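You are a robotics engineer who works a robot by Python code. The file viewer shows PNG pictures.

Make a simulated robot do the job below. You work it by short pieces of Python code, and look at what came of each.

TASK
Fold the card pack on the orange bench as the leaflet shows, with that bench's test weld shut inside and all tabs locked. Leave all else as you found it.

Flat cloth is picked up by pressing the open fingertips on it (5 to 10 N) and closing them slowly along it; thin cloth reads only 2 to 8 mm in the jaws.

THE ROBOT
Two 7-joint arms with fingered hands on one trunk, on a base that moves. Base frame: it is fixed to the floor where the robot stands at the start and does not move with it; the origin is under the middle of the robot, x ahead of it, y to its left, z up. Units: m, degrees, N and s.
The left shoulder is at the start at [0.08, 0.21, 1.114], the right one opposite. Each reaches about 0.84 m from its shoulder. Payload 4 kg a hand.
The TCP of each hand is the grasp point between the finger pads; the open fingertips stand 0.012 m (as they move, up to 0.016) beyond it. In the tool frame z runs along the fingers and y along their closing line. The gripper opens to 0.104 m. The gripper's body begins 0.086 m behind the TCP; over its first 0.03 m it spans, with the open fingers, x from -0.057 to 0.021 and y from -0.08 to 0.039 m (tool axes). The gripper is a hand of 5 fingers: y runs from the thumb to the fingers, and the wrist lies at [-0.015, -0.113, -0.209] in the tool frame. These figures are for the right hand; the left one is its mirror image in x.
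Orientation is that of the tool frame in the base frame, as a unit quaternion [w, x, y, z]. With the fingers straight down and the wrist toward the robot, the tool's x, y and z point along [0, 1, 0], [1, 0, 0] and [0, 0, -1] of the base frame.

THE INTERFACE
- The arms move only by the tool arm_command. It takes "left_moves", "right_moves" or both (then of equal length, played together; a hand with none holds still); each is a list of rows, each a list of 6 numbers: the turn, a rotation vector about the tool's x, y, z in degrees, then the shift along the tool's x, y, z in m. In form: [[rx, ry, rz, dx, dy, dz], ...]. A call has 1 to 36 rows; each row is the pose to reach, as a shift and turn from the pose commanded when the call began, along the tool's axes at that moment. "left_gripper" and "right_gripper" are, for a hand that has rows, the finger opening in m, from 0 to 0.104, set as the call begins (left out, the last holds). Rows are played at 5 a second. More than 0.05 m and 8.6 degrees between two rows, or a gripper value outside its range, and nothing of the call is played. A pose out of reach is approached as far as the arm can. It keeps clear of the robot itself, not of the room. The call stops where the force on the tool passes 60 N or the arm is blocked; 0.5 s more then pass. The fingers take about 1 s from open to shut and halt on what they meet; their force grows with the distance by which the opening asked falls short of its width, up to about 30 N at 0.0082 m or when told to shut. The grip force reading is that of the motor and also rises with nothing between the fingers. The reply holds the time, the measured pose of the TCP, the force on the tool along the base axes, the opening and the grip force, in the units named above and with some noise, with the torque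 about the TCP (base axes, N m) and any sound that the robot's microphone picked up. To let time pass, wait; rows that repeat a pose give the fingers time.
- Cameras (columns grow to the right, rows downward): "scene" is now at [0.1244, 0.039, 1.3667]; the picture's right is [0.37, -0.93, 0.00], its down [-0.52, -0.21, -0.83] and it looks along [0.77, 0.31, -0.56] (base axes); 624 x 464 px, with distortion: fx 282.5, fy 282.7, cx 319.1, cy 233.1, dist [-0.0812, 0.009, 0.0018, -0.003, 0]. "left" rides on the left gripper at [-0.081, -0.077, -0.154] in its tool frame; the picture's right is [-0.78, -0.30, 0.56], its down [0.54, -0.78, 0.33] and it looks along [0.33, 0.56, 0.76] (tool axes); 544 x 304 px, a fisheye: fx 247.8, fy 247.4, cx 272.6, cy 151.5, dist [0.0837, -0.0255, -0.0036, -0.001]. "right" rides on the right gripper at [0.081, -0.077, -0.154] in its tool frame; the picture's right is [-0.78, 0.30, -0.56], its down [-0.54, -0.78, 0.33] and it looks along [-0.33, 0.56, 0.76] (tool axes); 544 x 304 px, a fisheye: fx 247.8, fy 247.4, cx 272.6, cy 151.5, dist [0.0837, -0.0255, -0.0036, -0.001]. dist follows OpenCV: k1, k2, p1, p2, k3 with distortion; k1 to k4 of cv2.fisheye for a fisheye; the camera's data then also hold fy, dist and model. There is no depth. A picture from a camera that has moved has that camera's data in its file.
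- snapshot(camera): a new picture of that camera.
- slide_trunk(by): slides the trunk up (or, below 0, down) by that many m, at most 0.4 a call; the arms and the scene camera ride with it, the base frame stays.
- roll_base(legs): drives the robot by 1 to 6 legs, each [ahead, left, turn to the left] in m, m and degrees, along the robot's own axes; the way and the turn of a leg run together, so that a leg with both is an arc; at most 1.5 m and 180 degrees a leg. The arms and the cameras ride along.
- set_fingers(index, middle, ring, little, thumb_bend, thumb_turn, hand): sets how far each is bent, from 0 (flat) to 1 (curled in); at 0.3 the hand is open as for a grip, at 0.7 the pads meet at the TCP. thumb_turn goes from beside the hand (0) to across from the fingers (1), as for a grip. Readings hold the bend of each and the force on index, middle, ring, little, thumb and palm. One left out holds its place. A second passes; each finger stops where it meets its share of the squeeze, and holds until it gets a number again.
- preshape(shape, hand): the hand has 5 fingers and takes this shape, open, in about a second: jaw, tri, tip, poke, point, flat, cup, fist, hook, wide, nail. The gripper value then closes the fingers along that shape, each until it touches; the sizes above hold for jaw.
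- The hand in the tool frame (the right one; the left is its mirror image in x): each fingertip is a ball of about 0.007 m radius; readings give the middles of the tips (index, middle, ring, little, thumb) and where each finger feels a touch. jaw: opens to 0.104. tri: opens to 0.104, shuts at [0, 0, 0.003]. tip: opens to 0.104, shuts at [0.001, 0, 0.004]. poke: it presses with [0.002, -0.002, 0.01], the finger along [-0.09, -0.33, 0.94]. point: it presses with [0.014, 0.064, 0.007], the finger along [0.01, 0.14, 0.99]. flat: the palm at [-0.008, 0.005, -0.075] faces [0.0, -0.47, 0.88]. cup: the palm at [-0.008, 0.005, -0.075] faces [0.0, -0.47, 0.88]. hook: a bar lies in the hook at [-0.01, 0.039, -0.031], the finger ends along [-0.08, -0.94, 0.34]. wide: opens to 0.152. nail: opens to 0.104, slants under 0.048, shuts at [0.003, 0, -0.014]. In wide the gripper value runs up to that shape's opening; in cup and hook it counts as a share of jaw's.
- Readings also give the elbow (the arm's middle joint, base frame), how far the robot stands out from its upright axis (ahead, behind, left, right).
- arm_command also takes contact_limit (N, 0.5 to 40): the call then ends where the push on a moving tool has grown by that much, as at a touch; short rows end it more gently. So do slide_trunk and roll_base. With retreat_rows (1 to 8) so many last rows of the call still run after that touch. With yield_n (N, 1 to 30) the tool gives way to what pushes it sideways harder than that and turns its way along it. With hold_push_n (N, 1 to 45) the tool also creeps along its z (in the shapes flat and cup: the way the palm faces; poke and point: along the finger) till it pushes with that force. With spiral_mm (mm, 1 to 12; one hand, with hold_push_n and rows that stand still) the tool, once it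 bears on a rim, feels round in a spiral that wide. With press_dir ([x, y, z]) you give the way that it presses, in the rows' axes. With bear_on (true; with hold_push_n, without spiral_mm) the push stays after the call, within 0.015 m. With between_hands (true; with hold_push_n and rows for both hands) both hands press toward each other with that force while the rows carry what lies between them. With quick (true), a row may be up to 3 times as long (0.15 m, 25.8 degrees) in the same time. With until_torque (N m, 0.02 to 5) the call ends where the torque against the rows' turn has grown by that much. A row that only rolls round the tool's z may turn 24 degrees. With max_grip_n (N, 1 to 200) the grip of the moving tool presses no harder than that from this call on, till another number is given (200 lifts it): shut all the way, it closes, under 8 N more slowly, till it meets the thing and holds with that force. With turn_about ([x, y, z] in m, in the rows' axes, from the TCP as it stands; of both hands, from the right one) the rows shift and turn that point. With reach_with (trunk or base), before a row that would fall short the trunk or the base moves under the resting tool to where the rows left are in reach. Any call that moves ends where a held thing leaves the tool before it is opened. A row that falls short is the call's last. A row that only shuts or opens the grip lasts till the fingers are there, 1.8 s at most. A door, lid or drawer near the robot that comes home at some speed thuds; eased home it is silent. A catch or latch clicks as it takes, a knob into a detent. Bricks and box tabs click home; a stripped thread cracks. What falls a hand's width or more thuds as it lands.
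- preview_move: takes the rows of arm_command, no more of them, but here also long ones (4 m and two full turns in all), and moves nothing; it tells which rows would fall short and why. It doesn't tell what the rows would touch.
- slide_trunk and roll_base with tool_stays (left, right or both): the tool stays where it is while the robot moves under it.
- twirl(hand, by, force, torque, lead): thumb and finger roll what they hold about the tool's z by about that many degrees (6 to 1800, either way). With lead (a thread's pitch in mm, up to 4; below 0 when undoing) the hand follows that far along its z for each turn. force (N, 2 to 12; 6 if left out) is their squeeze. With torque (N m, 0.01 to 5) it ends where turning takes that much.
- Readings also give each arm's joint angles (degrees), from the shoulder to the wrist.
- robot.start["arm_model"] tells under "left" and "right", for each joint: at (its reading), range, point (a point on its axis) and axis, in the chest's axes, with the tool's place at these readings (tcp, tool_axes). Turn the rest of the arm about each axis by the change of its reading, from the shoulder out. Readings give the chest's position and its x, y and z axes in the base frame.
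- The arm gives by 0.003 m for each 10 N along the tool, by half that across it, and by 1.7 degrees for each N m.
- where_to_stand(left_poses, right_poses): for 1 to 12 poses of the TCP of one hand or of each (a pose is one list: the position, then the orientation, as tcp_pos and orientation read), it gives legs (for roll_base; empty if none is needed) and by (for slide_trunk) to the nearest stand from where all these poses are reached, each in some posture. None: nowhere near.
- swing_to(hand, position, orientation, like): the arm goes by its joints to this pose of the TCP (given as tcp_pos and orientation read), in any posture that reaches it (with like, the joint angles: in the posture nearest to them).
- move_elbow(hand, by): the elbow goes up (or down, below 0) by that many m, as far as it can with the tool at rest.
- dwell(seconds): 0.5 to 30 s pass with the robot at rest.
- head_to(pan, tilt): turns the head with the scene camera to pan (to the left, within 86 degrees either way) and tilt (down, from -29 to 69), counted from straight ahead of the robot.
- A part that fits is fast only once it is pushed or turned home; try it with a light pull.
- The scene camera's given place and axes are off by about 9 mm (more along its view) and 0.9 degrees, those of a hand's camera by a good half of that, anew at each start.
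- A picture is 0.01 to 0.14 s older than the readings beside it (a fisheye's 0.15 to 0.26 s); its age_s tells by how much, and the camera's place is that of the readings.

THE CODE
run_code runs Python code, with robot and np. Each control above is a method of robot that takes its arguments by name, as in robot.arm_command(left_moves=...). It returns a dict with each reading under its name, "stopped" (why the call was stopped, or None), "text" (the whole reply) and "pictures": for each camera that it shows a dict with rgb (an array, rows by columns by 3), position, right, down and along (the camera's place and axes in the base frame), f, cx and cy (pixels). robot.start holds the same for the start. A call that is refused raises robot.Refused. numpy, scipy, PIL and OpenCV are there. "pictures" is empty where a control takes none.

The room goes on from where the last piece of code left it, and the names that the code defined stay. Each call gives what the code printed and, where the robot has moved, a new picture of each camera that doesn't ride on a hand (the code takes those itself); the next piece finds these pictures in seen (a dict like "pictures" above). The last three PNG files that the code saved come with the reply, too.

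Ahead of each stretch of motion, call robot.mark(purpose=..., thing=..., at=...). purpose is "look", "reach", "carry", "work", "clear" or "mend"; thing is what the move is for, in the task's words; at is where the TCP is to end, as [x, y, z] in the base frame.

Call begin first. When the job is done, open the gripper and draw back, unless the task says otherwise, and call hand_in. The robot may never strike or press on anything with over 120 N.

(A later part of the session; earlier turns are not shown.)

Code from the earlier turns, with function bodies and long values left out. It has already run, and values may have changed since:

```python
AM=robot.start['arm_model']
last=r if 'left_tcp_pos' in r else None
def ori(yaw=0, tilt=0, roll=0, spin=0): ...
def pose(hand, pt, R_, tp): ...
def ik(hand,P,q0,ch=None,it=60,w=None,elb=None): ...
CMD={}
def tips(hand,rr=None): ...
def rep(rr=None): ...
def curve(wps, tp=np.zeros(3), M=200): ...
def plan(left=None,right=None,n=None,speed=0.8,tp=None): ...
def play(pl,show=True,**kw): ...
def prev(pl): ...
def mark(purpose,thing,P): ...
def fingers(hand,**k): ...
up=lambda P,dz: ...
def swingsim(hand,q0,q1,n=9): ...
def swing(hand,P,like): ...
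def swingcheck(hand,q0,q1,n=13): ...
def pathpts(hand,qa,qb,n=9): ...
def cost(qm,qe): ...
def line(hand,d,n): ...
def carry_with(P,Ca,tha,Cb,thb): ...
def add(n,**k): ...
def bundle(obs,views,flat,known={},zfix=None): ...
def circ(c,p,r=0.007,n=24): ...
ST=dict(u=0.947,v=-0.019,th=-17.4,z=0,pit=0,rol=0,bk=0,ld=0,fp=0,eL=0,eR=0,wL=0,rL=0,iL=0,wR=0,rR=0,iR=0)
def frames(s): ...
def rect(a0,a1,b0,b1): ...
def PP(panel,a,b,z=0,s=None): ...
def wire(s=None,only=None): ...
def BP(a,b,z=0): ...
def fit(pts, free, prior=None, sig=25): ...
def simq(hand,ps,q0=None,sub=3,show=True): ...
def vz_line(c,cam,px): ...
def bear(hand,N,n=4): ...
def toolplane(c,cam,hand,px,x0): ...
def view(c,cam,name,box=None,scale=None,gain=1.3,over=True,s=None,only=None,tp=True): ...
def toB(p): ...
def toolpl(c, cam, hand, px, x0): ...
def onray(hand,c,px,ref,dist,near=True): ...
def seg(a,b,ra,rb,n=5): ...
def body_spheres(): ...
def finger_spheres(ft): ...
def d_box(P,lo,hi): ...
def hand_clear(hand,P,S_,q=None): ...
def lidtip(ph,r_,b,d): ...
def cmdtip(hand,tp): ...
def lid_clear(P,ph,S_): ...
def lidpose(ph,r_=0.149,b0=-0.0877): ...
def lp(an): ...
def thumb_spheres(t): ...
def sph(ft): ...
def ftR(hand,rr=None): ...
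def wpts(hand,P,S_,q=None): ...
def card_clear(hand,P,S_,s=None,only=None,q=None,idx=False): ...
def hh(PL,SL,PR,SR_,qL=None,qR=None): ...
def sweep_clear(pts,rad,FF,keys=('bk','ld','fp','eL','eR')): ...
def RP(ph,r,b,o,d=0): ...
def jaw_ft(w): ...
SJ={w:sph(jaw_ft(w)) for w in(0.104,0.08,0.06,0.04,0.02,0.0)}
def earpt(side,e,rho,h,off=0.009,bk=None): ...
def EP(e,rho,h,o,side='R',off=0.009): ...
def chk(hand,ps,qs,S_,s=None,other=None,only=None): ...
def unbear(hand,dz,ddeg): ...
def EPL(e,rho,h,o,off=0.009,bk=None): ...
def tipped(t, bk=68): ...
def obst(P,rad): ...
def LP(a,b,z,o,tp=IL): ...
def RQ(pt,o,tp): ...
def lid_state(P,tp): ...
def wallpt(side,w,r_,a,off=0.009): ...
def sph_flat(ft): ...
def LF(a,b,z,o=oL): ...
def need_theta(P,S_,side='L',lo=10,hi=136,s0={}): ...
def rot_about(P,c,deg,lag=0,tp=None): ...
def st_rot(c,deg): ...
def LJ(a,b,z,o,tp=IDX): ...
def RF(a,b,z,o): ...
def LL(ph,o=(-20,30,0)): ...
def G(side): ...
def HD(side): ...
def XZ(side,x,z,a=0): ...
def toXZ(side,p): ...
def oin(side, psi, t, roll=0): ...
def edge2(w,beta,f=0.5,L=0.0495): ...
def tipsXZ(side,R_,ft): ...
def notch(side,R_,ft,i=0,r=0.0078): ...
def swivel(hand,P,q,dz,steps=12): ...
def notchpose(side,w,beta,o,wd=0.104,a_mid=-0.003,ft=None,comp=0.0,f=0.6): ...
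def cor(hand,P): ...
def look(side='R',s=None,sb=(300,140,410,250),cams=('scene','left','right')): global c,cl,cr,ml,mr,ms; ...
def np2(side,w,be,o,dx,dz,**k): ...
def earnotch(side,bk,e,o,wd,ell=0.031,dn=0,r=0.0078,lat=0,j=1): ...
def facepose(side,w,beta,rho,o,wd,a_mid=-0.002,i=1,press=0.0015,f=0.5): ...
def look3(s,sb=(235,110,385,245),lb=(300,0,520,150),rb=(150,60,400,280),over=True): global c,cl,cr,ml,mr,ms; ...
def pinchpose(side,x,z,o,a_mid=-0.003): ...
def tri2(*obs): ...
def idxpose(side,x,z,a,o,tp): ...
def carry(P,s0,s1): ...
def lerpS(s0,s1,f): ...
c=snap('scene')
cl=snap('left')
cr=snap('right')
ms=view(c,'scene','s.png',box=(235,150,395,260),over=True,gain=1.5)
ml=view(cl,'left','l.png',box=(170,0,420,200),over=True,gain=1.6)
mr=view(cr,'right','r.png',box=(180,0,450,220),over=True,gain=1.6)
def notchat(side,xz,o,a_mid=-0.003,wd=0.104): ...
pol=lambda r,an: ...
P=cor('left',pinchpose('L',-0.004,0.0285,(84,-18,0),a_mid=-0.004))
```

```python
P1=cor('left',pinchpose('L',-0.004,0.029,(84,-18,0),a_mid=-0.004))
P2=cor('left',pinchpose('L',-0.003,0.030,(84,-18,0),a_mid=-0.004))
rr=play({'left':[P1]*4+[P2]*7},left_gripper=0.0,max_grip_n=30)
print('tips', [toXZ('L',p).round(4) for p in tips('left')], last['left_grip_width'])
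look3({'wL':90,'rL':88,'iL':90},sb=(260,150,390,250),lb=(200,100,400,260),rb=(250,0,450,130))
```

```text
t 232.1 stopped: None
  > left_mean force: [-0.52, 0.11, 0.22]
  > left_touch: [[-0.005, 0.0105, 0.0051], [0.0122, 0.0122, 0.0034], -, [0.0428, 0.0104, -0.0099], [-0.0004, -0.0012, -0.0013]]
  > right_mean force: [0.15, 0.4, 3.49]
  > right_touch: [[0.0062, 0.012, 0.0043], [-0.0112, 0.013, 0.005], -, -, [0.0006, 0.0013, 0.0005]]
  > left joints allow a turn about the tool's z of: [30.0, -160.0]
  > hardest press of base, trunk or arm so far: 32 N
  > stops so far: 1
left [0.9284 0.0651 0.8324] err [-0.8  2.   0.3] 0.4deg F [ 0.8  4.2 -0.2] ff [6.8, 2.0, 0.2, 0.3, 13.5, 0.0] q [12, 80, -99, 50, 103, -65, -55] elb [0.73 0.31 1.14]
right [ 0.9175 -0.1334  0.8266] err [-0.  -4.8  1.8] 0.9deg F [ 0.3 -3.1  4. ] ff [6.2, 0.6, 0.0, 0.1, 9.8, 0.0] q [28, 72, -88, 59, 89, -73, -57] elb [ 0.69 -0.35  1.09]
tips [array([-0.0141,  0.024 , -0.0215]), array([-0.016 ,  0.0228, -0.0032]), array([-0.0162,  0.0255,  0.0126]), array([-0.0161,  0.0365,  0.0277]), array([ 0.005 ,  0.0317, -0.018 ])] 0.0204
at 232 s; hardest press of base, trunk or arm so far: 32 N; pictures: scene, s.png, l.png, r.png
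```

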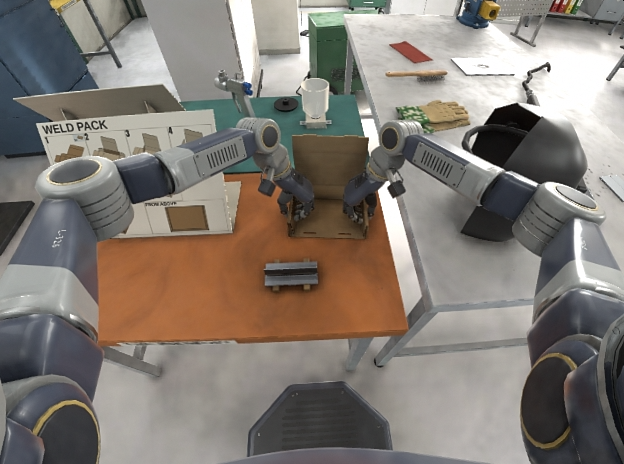

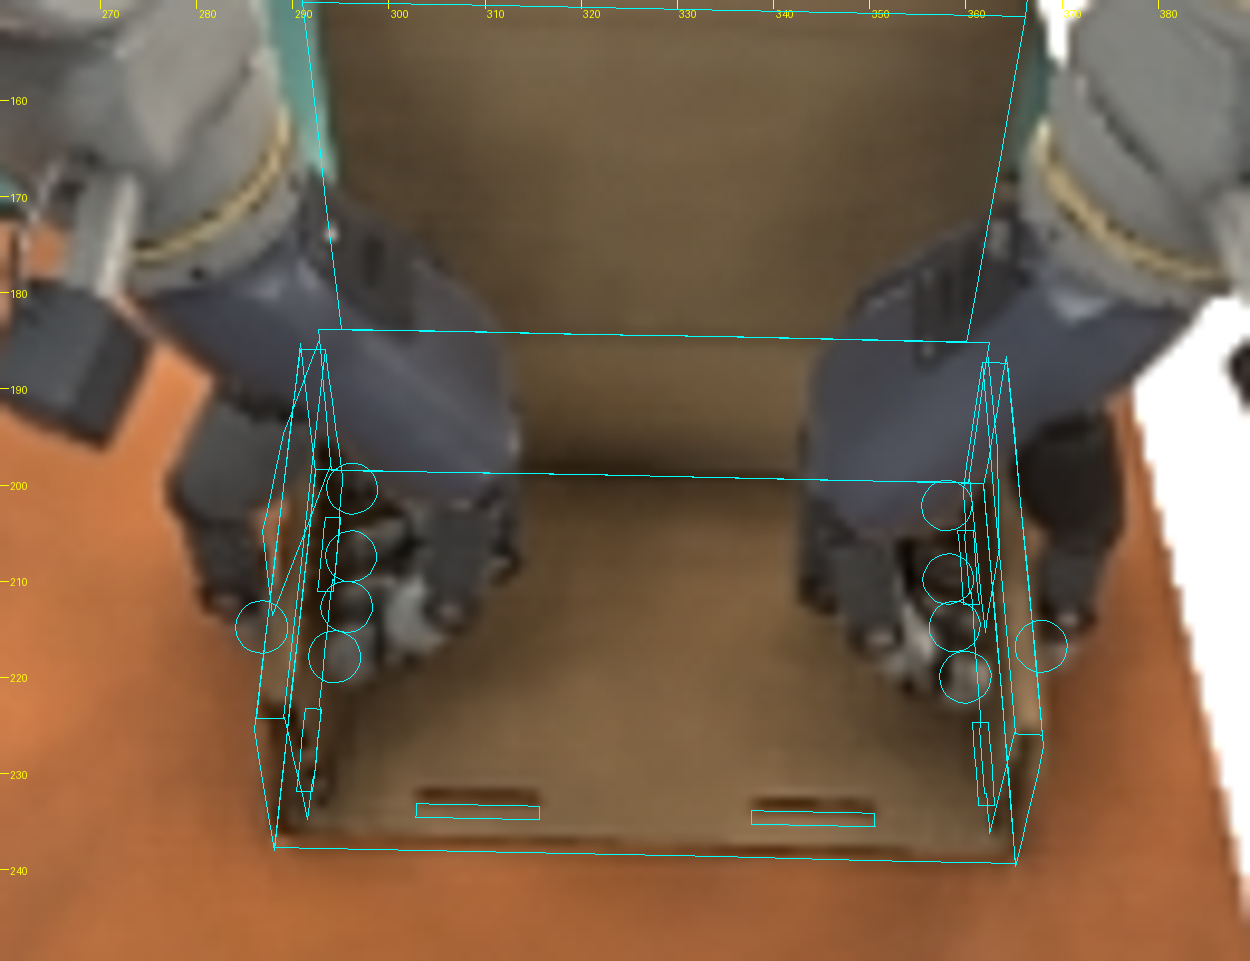

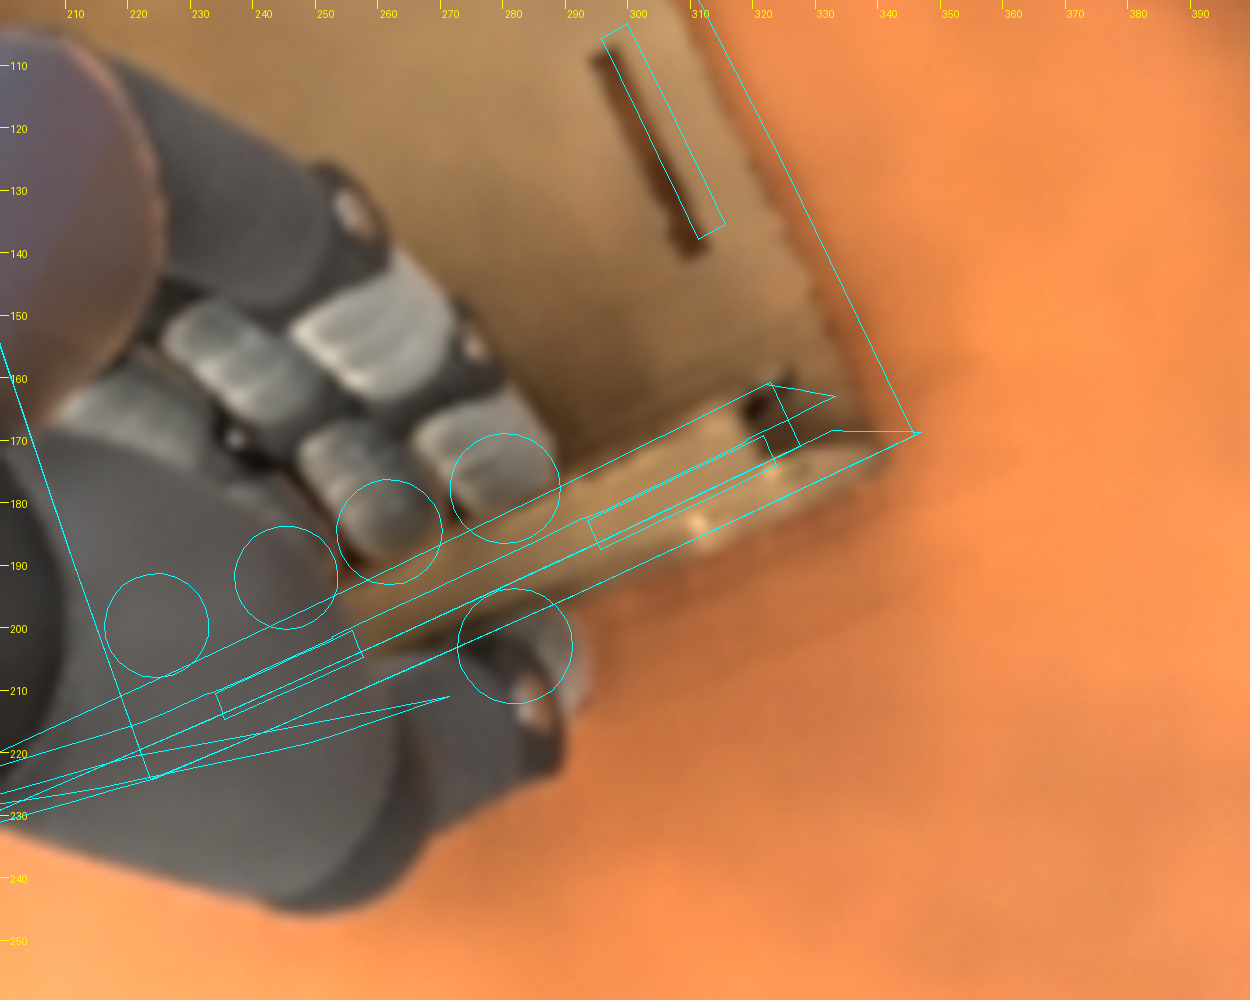

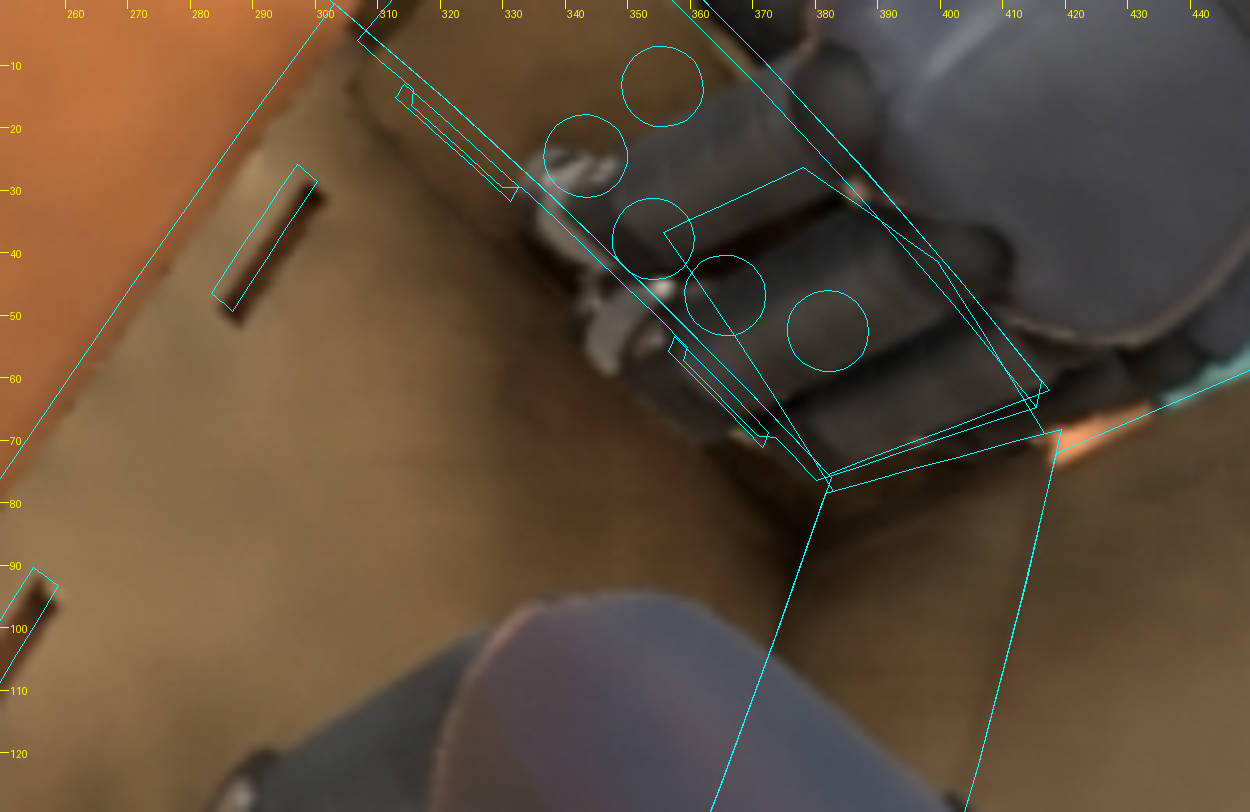

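```python
P2=cor('left',pinchpose('L',-0.0015,0.030,(84,-18,0),a_mid=-0.004))
rr=play({'left':[P2]*9},max_grip_n=30)
print('tips', [toXZ('L',p).round(4) for p in tips('left')], last['left_grip_width'],last['left_grasp_force'])
look3({'wL':90,'rL':88,'iL':90},sb=(260,150,390,250),lb=(200,100,400,260),rb=(250,0,450,130),over=False)
```

```text
t 234.0 stopped: None
  > left_mean force: [-1.14, 1.33, 0.12]
  > left_touch: [[-0.0045, 0.0089, 0.0049], [0.0129, 0.0121, 0.0077], [0.0283, 0.012, 0.001], [0.0427, 0.0093, -0.0115], [0.0002, -0.0021, 0.0001]]
  > right_mean force: [0.9, -2.19, 3.71]
  > right_touch: [[0.0056, 0.0127, 0.005], [-0.0106, 0.0121, 0.0054], -, -, [0.0006, 0.0003, 0.0013]]
  > left joints allow a turn about the tool's z of: [30.0, -160.0]
  > hardest press of base, trunk or arm so far: 32 N
  > stops so far: 1
left [0.9284 0.0638 0.8338] err [-1.  -0.7  1.7] 0.6deg F [-0.8  1.5  0.3] ff [12.7, 6.1, 1.8, 0.5, 22.4, 0.1] q [12, 80, -98, 50, 103, -65, -55] elb [0.73 0.31 1.14]
right [ 0.9175 -0.1334  0.8267] err [-0.  -4.8  1.9] 0.9deg F [ 0.1 -2.5  4.5] ff [6.5, 0.7, 0.1, 0.1, 9.9, 0.0] q [28, 72, -88, 59, 89, -72, -57] elb [ 0.69 -0.35  1.09]
tips [array([-0.0137,  0.0243, -0.0203]), array([-0.0156,  0.0243, -0.0029]), array([-0.0155,  0.0261,  0.0137]), array([-0.0161,  0.0382,  0.0287]), array([ 0.0038,  0.0333, -0.0168])] 0.0138 30.1
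at 234 s; hardest press of base, trunk or arm so far: 32 N; pictures: scene, s.png, l.png, r.png
```

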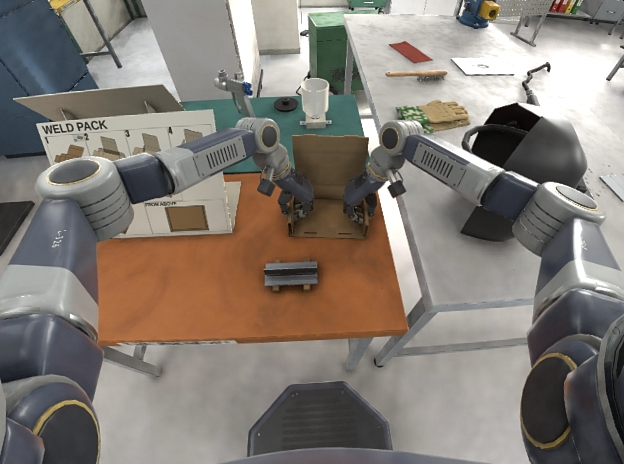

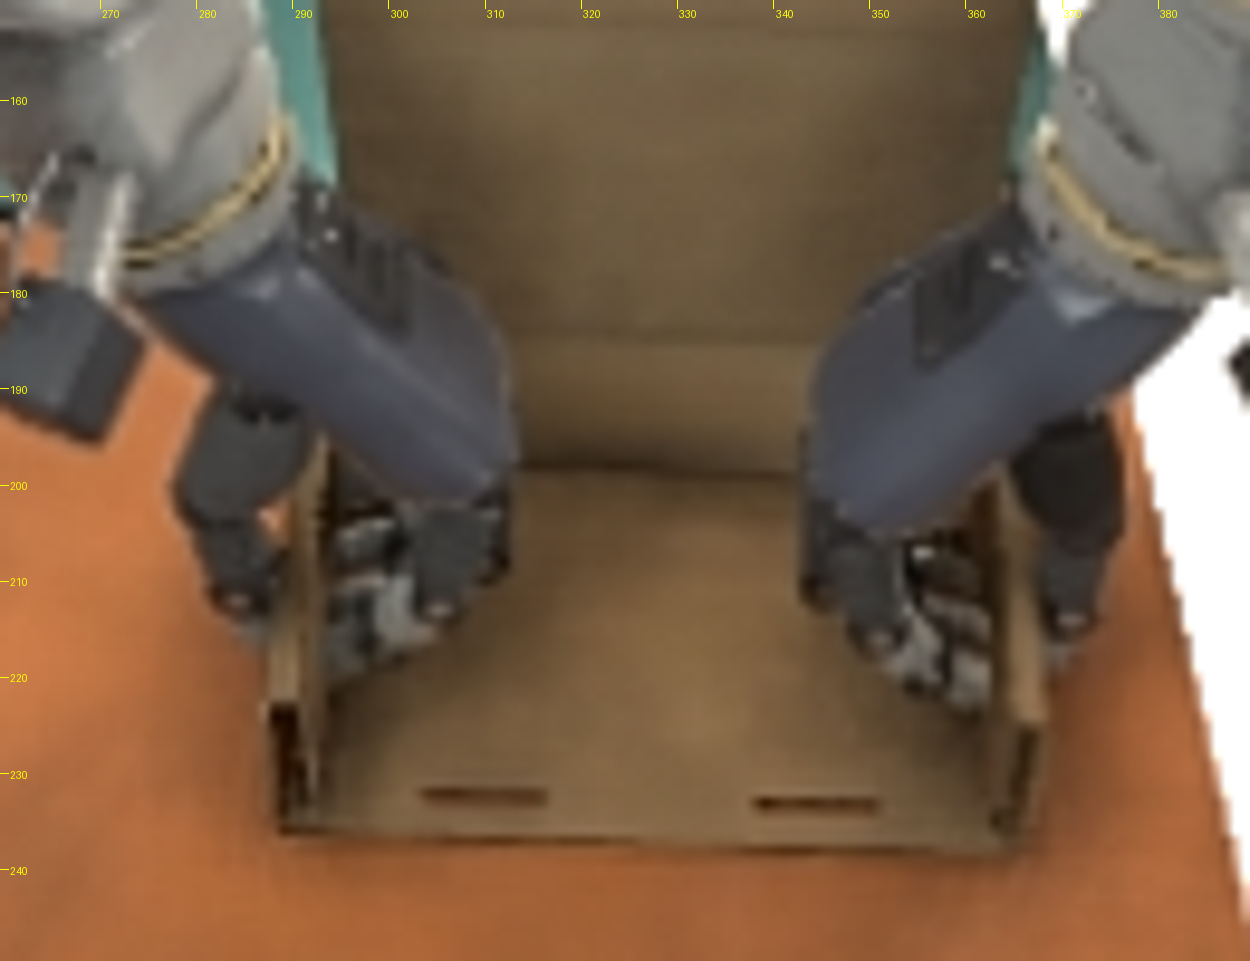

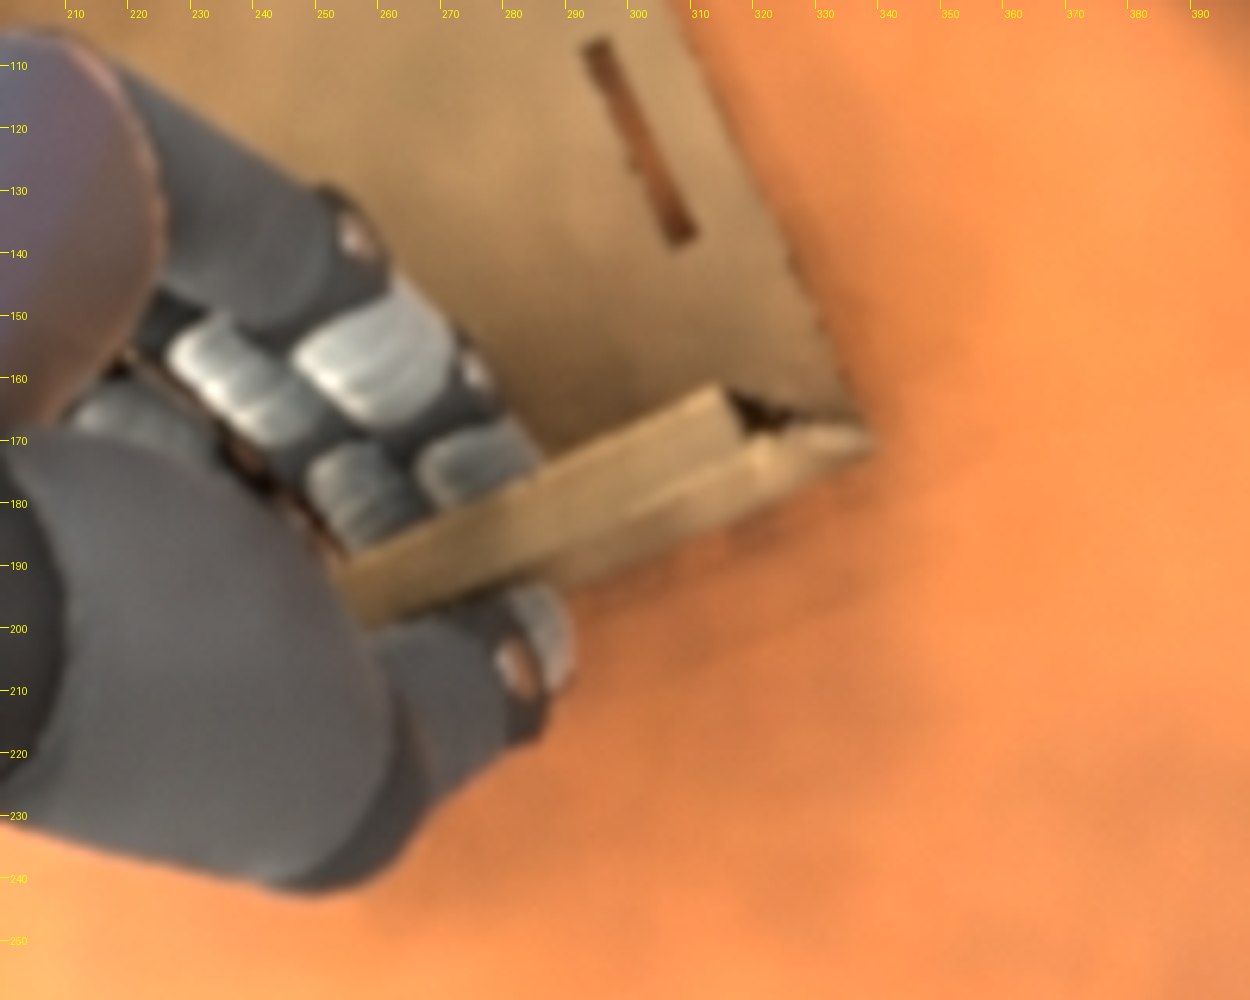

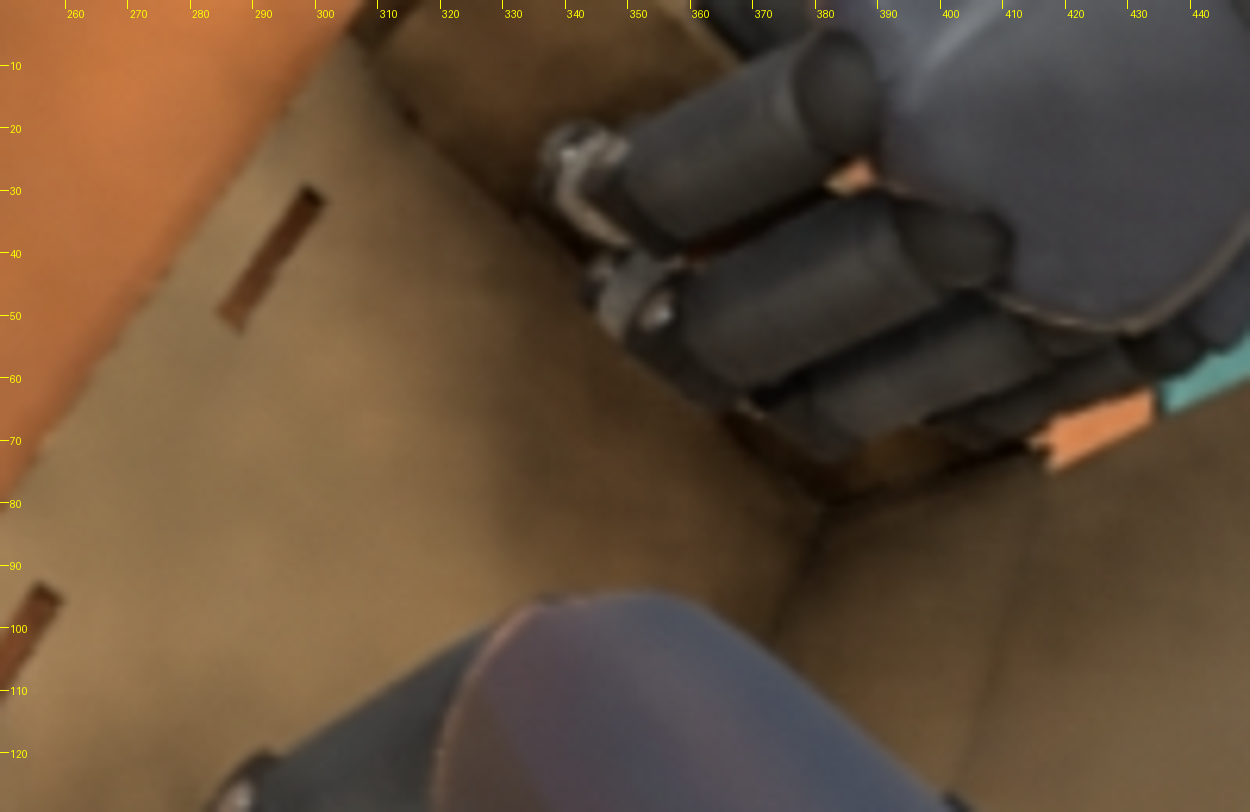

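```python
P3=cor('left',pinchpose('L',-0.0015,0.0225,(84,-18,0),a_mid=-0.004))
pl=plan(left=[P3],n=4)
rr=play({'left':pl['left']+[P3]*2},max_grip_n=9)
print('tips', [toXZ('L',p).round(4) for p in tips('left')], last['left_grip_width'],last['left_grasp_force'])
look3({'wL':90,'rL':88,'iL':90},sb=(260,150,390,250),lb=(200,100,400,260),rb=(250,0,450,130),over=False)
```

```text
t 235.3 stopped: None
  > left_mean force: [-1.28, -0.8, 7.63]
  > left_touch: [[-0.0052, 0.0069, 0.0044], [0.0119, 0.0091, 0.0036], [0.0279, 0.0106, 0.0013], -, [0.0001, -0.0026, -0.0006]]
  > right_mean force: [1.65, -2.26, 3.56]
  > right_touch: [[0.0063, 0.0112, 0.0054], [-0.0103, 0.0123, 0.0052], -, -, [0.0003, 0.0011, 0.001]]
  > left joints allow a turn about the tool's z of: [30.0, -160.0]
  > heard: click, click
  > hardest press of base, trunk or arm so far: 32 N
  > stops so far: 1
left [0.9303 0.0629 0.8301] err [ 1.  -1.6  5.5] 0.4deg F [0.  0.3 7.6] ff [3.6, 1.4, 0.7, 0.0, 6.1, 0.0] q [12, 79, -98, 49, 103, -65, -55] elb [0.72 0.3  1.13]
right [ 0.9174 -0.1334  0.8267] err [-0.2 -4.9  1.9] 0.9deg F [ 1.2 -1.6  3.8] ff [6.7, 0.8, 0.1, 0.1, 9.7, 0.0] q [28, 72, -88, 59, 89, -72, -57] elb [ 0.69 -0.35  1.09]
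tips [array([-0.0137,  0.0206, -0.0185]), array([-0.0153,  0.0215, -0.002 ]), array([-0.0151,  0.0228,  0.0152]), array([-0.0167,  0.0347,  0.0307]), array([ 0.0071,  0.0288, -0.0154])] 0.0139 9.7
at 235 s; hardest press of base, trunk or arm so far: 32 N; pictures: scene, s.png, l.png, r.png
```

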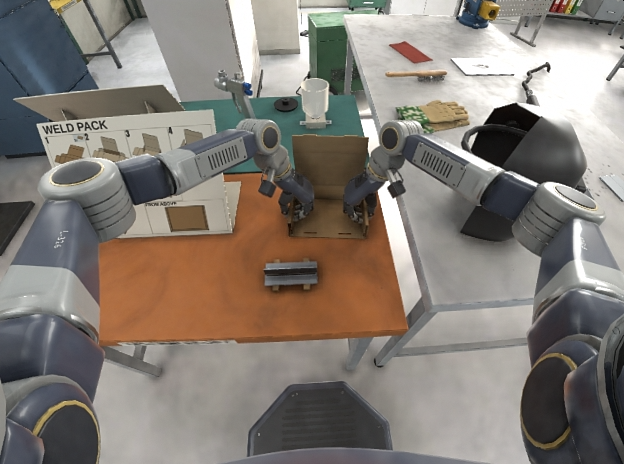

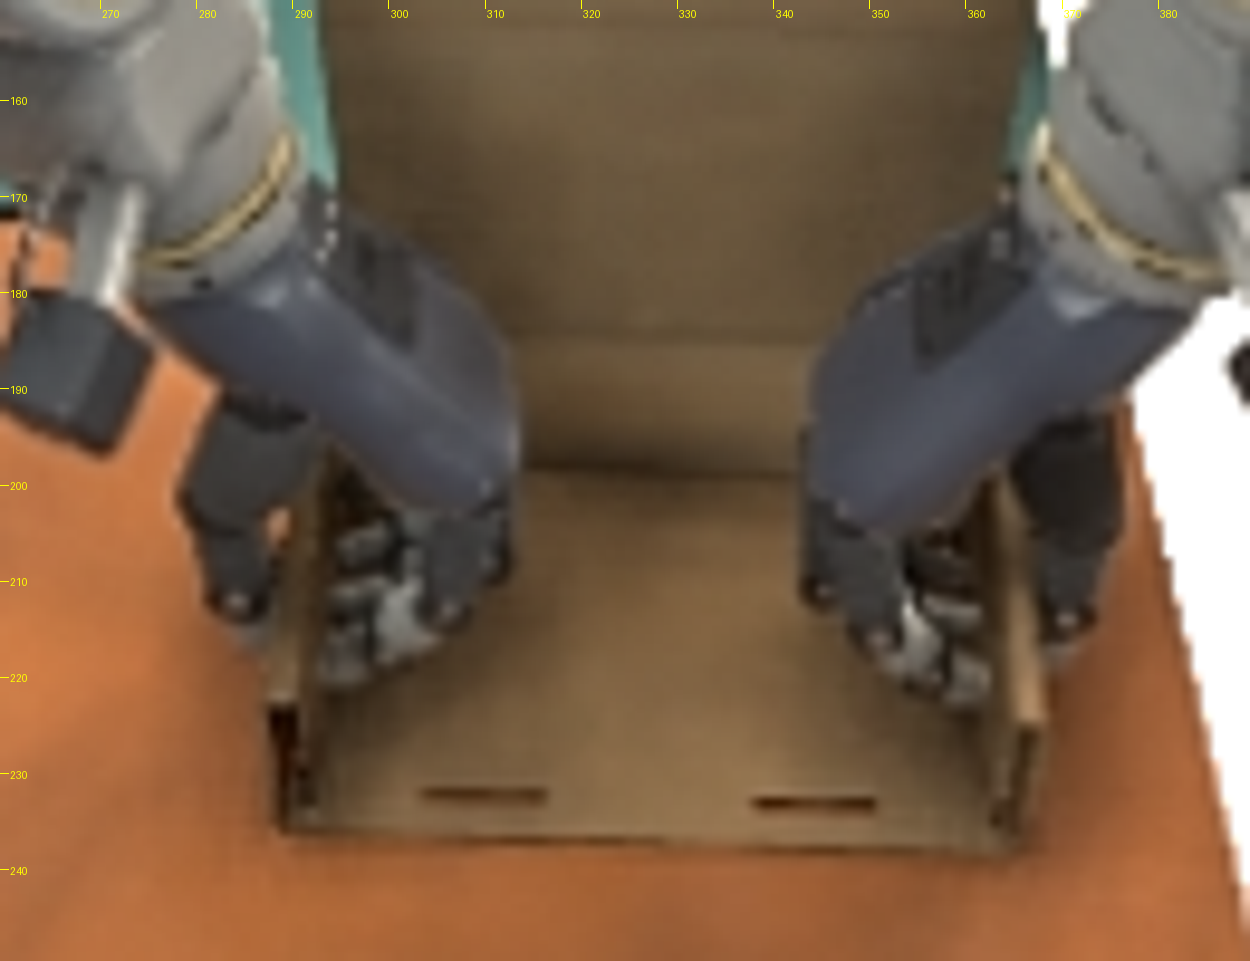

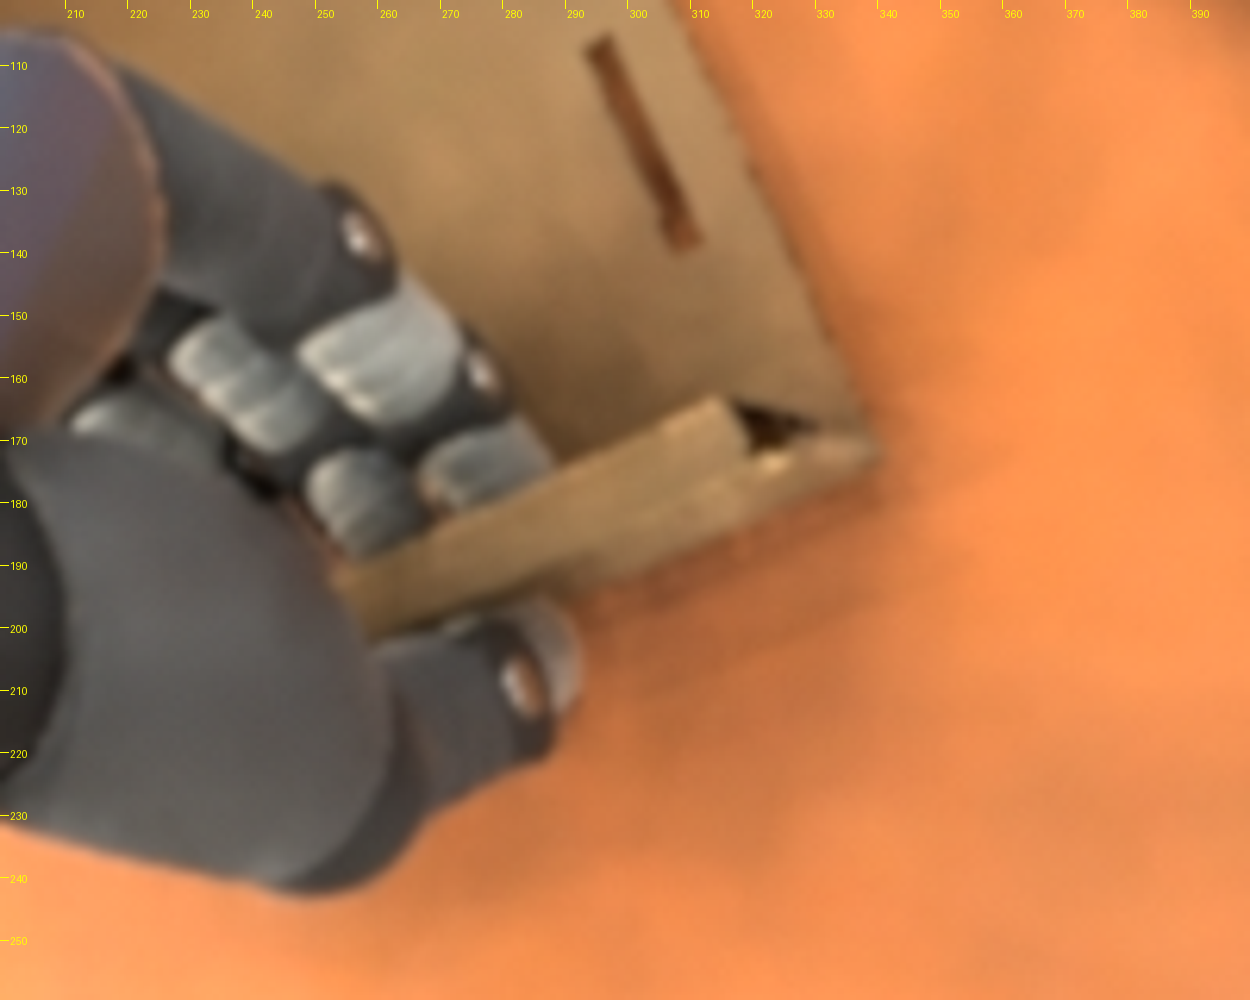

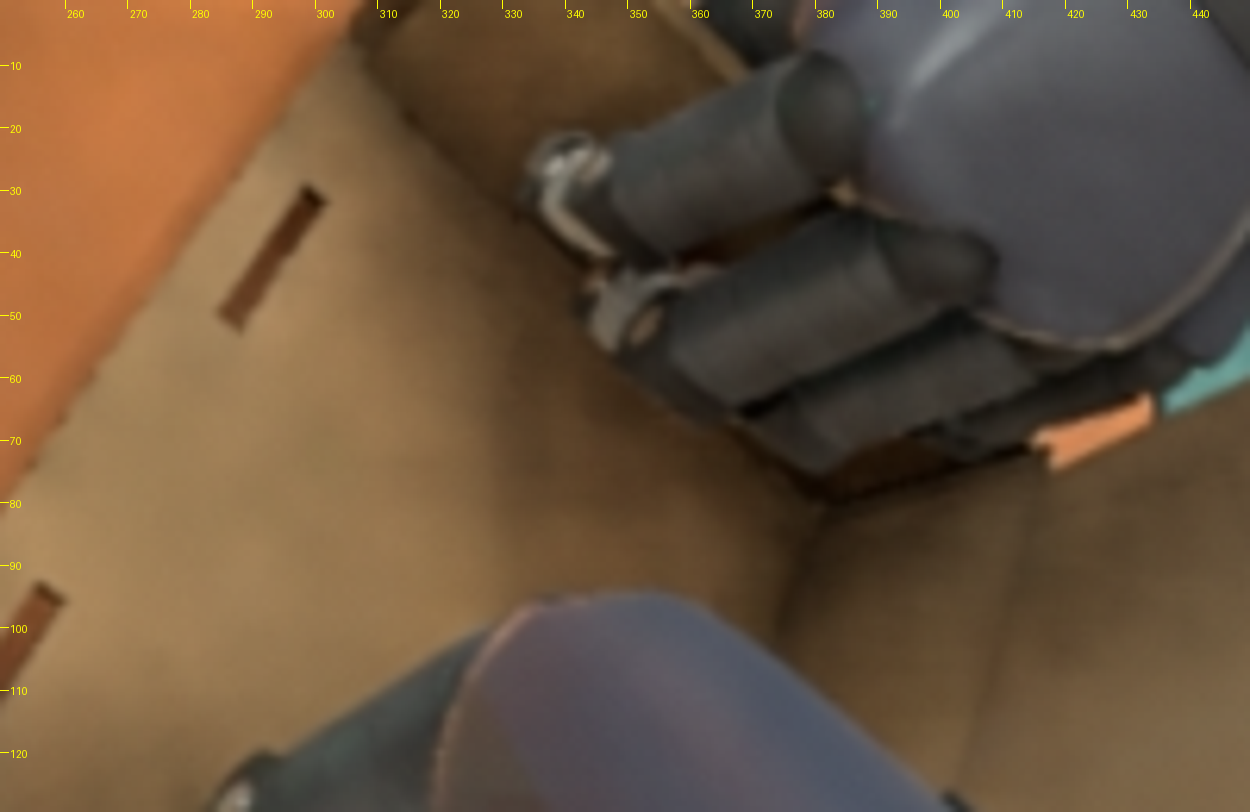

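```python
ST.update(wL=90,rL=88,iL=92,eL=90)
look3({},sb=(270,120,390,250),lb=(200,0,400,230),rb=(170,0,450,260),over=True)
```

```text
at 235 s; hardest press of base, trunk or arm so far: 32 N; pictures: s.png, l.png, r.png
```

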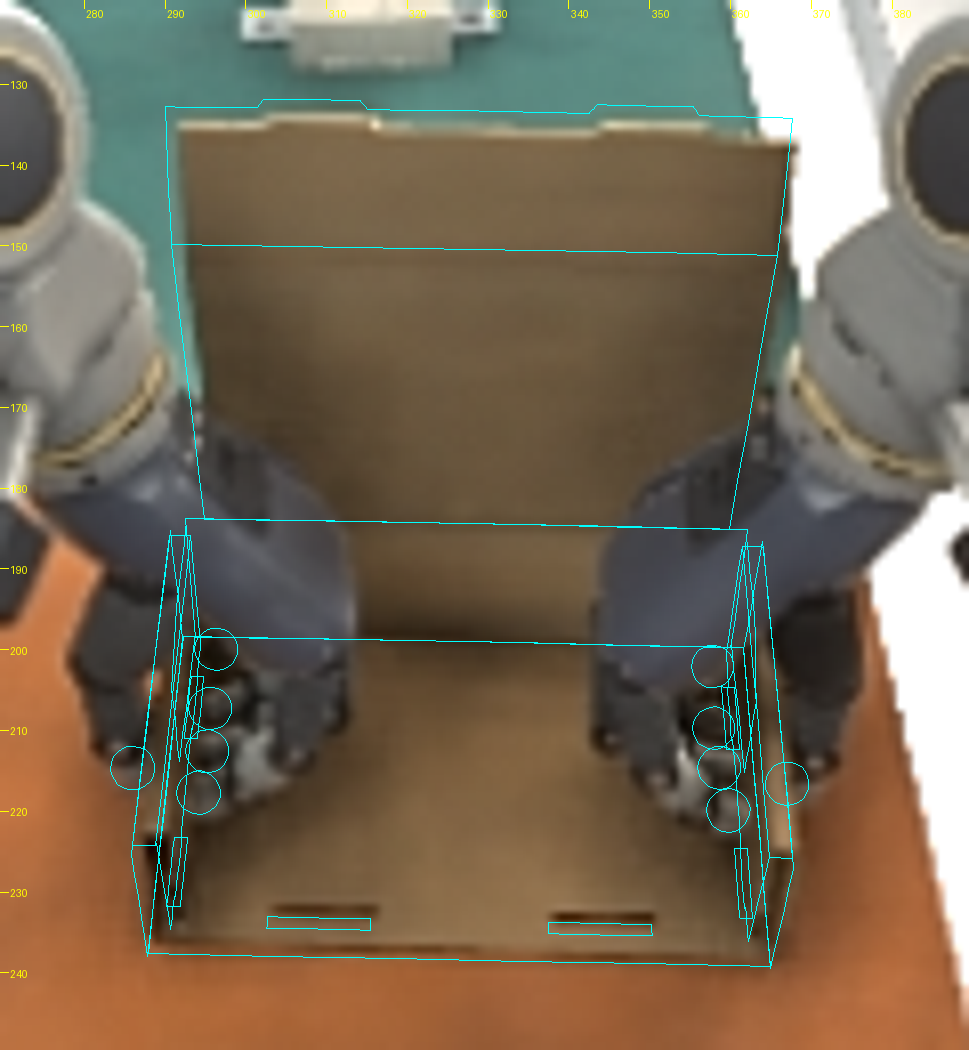

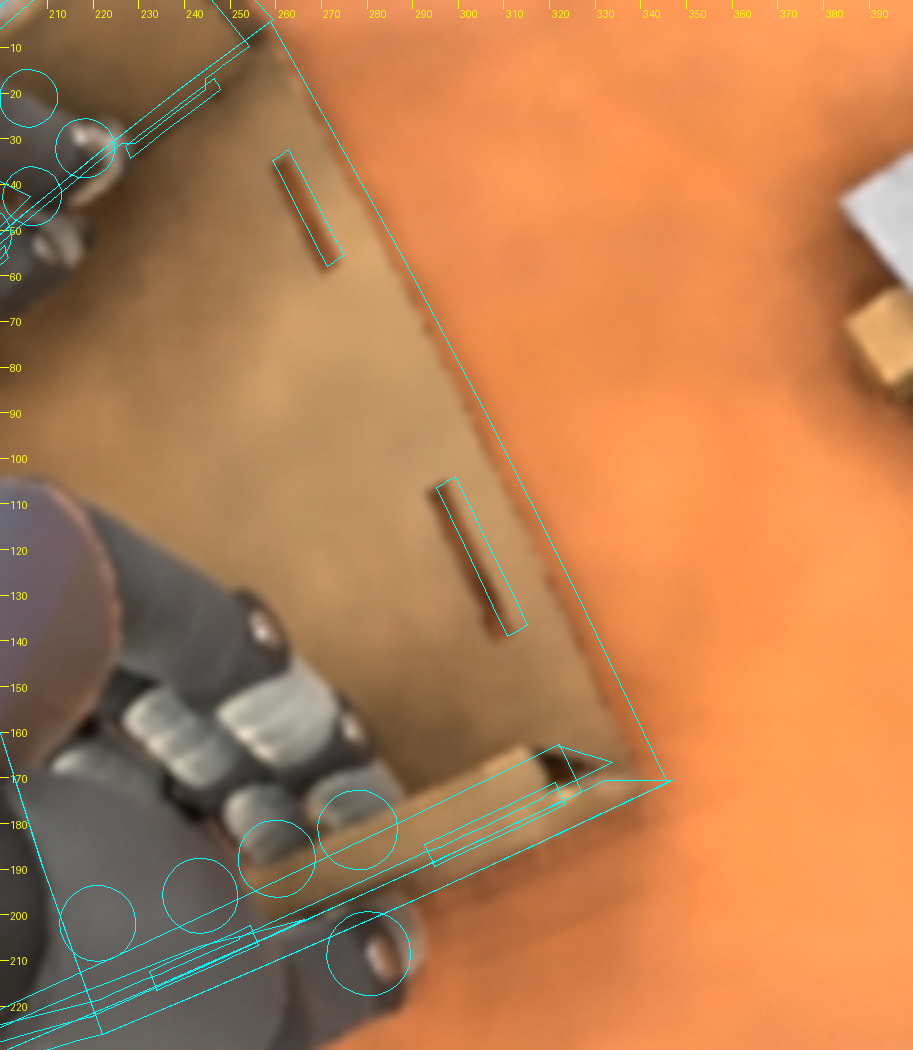

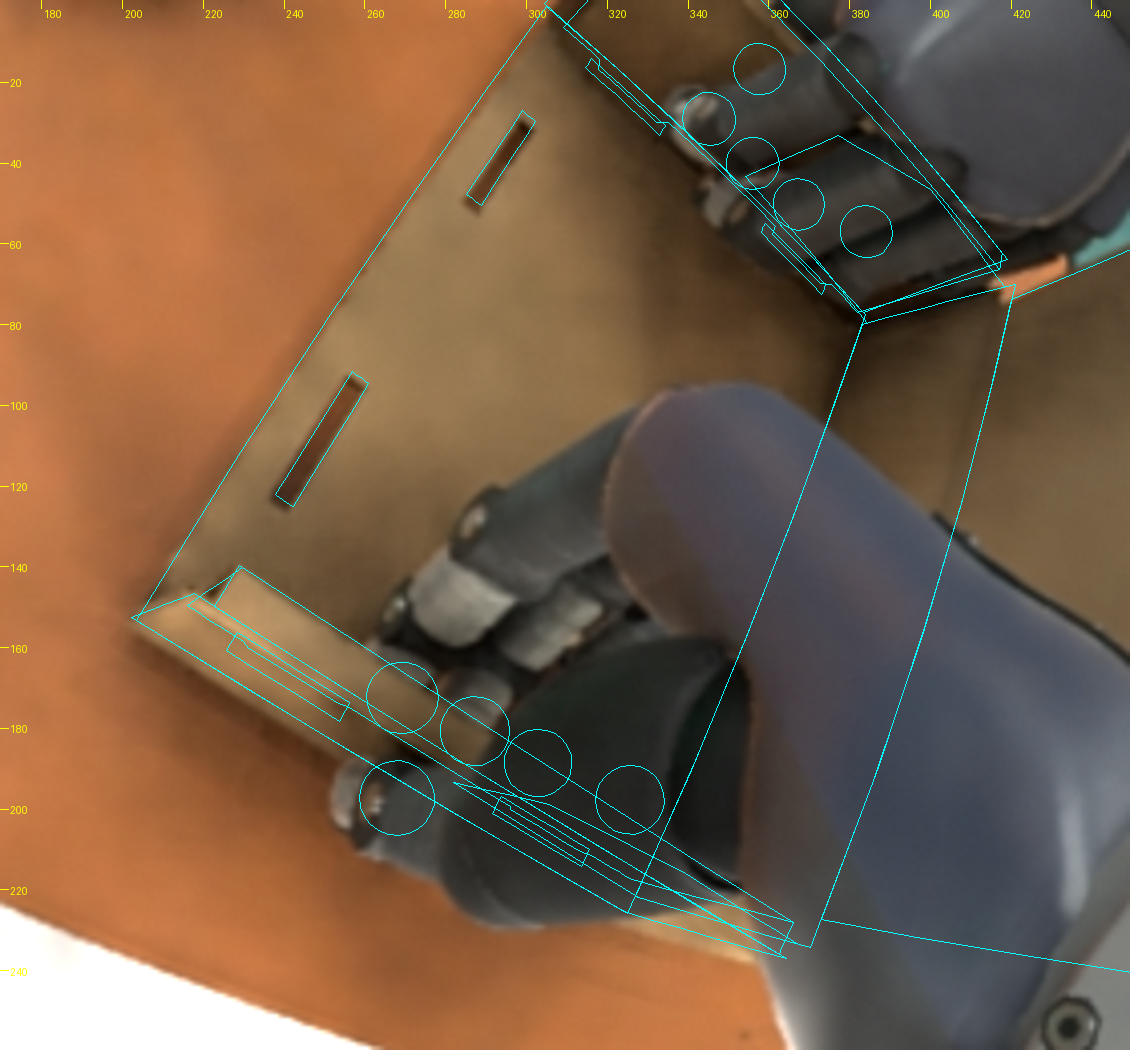

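```python
pts=[(cl,'left',ml(434,492),'base',-0.0545,0.0285),(cl,'left',ml(498,635),'base',-0.0545,0.0615),(cl,'left',ml(281,160),'base',-0.0545,-0.0615),(cl,'left',ml(332,265),'base',-0.0545,-0.0285),
 (cr,'right',mr(357,381),'base',-0.0545,-0.0285),(cr,'right',mr(283,502),'base',-0.0545,-0.0615),(cr,'right',mr(526,125),'base',-0.0545,0.0615),(cr,'right',mr(472,207),'base',-0.0545,0.0285),
 (c,'scene',ms(272,911),'base',-0.0545,0.0615),(c,'scene',ms(378,912),'base',-0.0545,0.0285),(c,'scene',ms(551,918),'base',-0.0545,-0.0285),(c,'scene',ms(654,919),'base',-0.0545,-0.0615)]
fit(pts,['u','v','th'])
ST['bk']=88
fit([(c,'scene',ms(178,127),'fp',0.05,0.085),(c,'scene',ms(797,146),'fp',0.05,-0.085)],['ld'])
print(PP('fp',0.05,0),toB(PP('fp',0.05,0)))
```

```text
{'u': 0.9382, 'v': -0.0355, 'th': -5.5} res [ 0.5 -1.7  1.3 -0.  -0.4 -1.4 -0.1 -0.8  1.3  0.3  0.2  0.4  2.4 -0.2  1.8 -0.1 -0.3  0.6 -0.7  0.9 -0.1  1.  -0.   1.3]
{'ld': 9.7} res [-0.7 -0.1  0.9 -0.1]
[ 0.9844 -0.0399  1.0263] [0.0464 0.     0.2239]
at 235 s; hardest press of base, trunk or arm so far: 32 N; pictures: none, as the robot has not moved
```

```python
def LS(lid,fp):  # lid angle from vertical (forward +), flap fold
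    return {'ld':90+lid-ST['bk'],'fp':fp}
def FPt(lid,fp,rho,b=0,z=0): return PP('fp',rho,b,z,{**ST,**LS(lid,fp)})
def LPt(lid,rho,b=0,z=0): return PP('ld',rho,b,z,{**ST,**LS(lid,0)})
ETP=np.array([0,-0.001,0.007])
def crev(lid,fp,t,b=0.0,yaw=0,dr=0): return pose('left',FPt(lid,fp,0.05+dr,b,-0.001),ori(ST['th']+yaw,t),ETP)
def lidpose(lid,rho,t,w,b=0.0,gap=0): return pose('left',LPt(lid,rho,b,-0.009-gap),ori(ST['th'],t),np.array([0,1,1])*jaw_ft(w)[0])
PW=(np.array([0.7707,0.060,0.8335]),ori(0,5)); PB=(BP(0.004,0.0,0.0200),ori(ST['th'],5))
LP=[(PW,0.03),(up(PB,0.02),0),(PB,0),(PB,0.03),((BP(-0.01,0,0.12),ori(ST['th'],5)),0.015),((BP(0.0,0,0.23),ori(ST['th'],5)),0),
    (crev(8,0,5),0),(crev(25,10,8),0),(crev(15,50,20),0),(crev(0,95,35),0),(crev(-8,128,45),0),
    (lidpose(10,0.10,5,0.104),0.104),(lidpose(45,0.09,15,0.08),0.08),(lidpose(70,0.08,25,0.08),0.08),(lidpose(90,0.075,33,0.06),0.06)]
LSs=[{}]*6+[LS(8,0),LS(25,10),LS(15,50),LS(0,95),LS(-8,128),LS(10,78),LS(45,78),LS(70,80),LS(90,90)]
q=np.array(last['left_joint angles'],float); LQ=[]
for k in np.linspace(0,1,8): q,e=ik('left',curve([CMD['left'],up(PW,0.05)])[0](k),q)
WELD_IN_PLACE=False
for (P,w),s in zip(LP,LSs):
    q,e=ik('left',P,q); LQ.append(q); cc=card_clear('left',P,SJ[w],s,None,q); k=min(cc,key=cc.get); hc=hand_clear('left',P,SJ[w],q); k2=min(hc,key=hc.get)
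    print(toB(P[0]).round(3),q.round().astype(int).tolist(),round(e,4),k,cc[k],k2,hc[k2])
WELD_IN_PLACE=True
print(AM['left']['range'],AM['right']['range'])
```

```text
[-0.176  0.079  0.031] [26, 71, -116, 114, 19, -84, 105] 0.0001 wL 0.0543 weld 0.0073
[0.004 0.    0.04 ] [5, 76, -102, 72, 36, -61, 81] 0.0002 ld 0.018 bench 0.0307
[0.004 0.    0.02 ] [5, 74, -103, 70, 34, -59, 82] 0.0 base 0.0086 bench 0.0107
[0.004 0.    0.02 ] [5, 74, -103, 70, 34, -59, 82] 0.0 base 0.0073 bench 0.0094
[-0.01  0.    0.12] [8, 84, -96, 81, 44, -70, 78] 0.0 ld 0.0156 bench 0.1101
[0.   0.   0.23] [8, 95, -87, 79, 56, -77, 70] 0.0 fp 0.0202 leaf 0.1887
[0.047 0.    0.231] [4, 95, -87, 67, 57, -72, 62] 0.0 fp -0.002 leaf 0.1931
[-0.01   0.     0.213] [9, 94, -90, 85, 51, -76, 76] 0.0002 fp -0.0028 leaf 0.1872
[-0.009  0.     0.2  ] [10, 92, -97, 92, 34, -75, 89] 0.0 fp -0.0029 leaf 0.1853
[0.016 0.    0.178] [8, 86, -107, 91, 10, -74, 103] 0.0 fp -0.0028 bench 0.1657
[0.038 0.    0.156] [6, 80, -113, 85, -6, -75, 113] 0.0 fp -0.0032 bench 0.1423
[0.002 0.    0.152] [7, 91, -99, 79, 52, -68, 78] 0.0 ld -0.0005 bench 0.138
[-0.034  0.     0.115] [8, 87, -108, 92, 32, -71, 98] 0.0 ld -0.0 bench 0.094
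[-0.047  0.     0.073] [6, 80, -117, 93, 12, -76, 112] 0.0 ld 0.0 bench 0.0442
[-0.039  0.     0.046] [4, 74, -123, 88, -1, -79, 120] 0.0002 ld -0.0 bench 0.0167
[[-107.0, 107.0], [-66.0, 124.0], [-147.0, 147.0], [2.0, 147.0], [-164.0, 164.0], [-115.0, 115.0], [-172.0, 172.0]] [[-107.0, 107.0], [-66.0, 124.0], [-147.0, 147.0], [2.0, 147.0], [-164.0, 164.0], [-115.0, 115.0], [-172.0, 172.0]]
at 235 s; hardest press of base, trunk or arm so far: 32 N; pictures: none, as the robot has not moved
```

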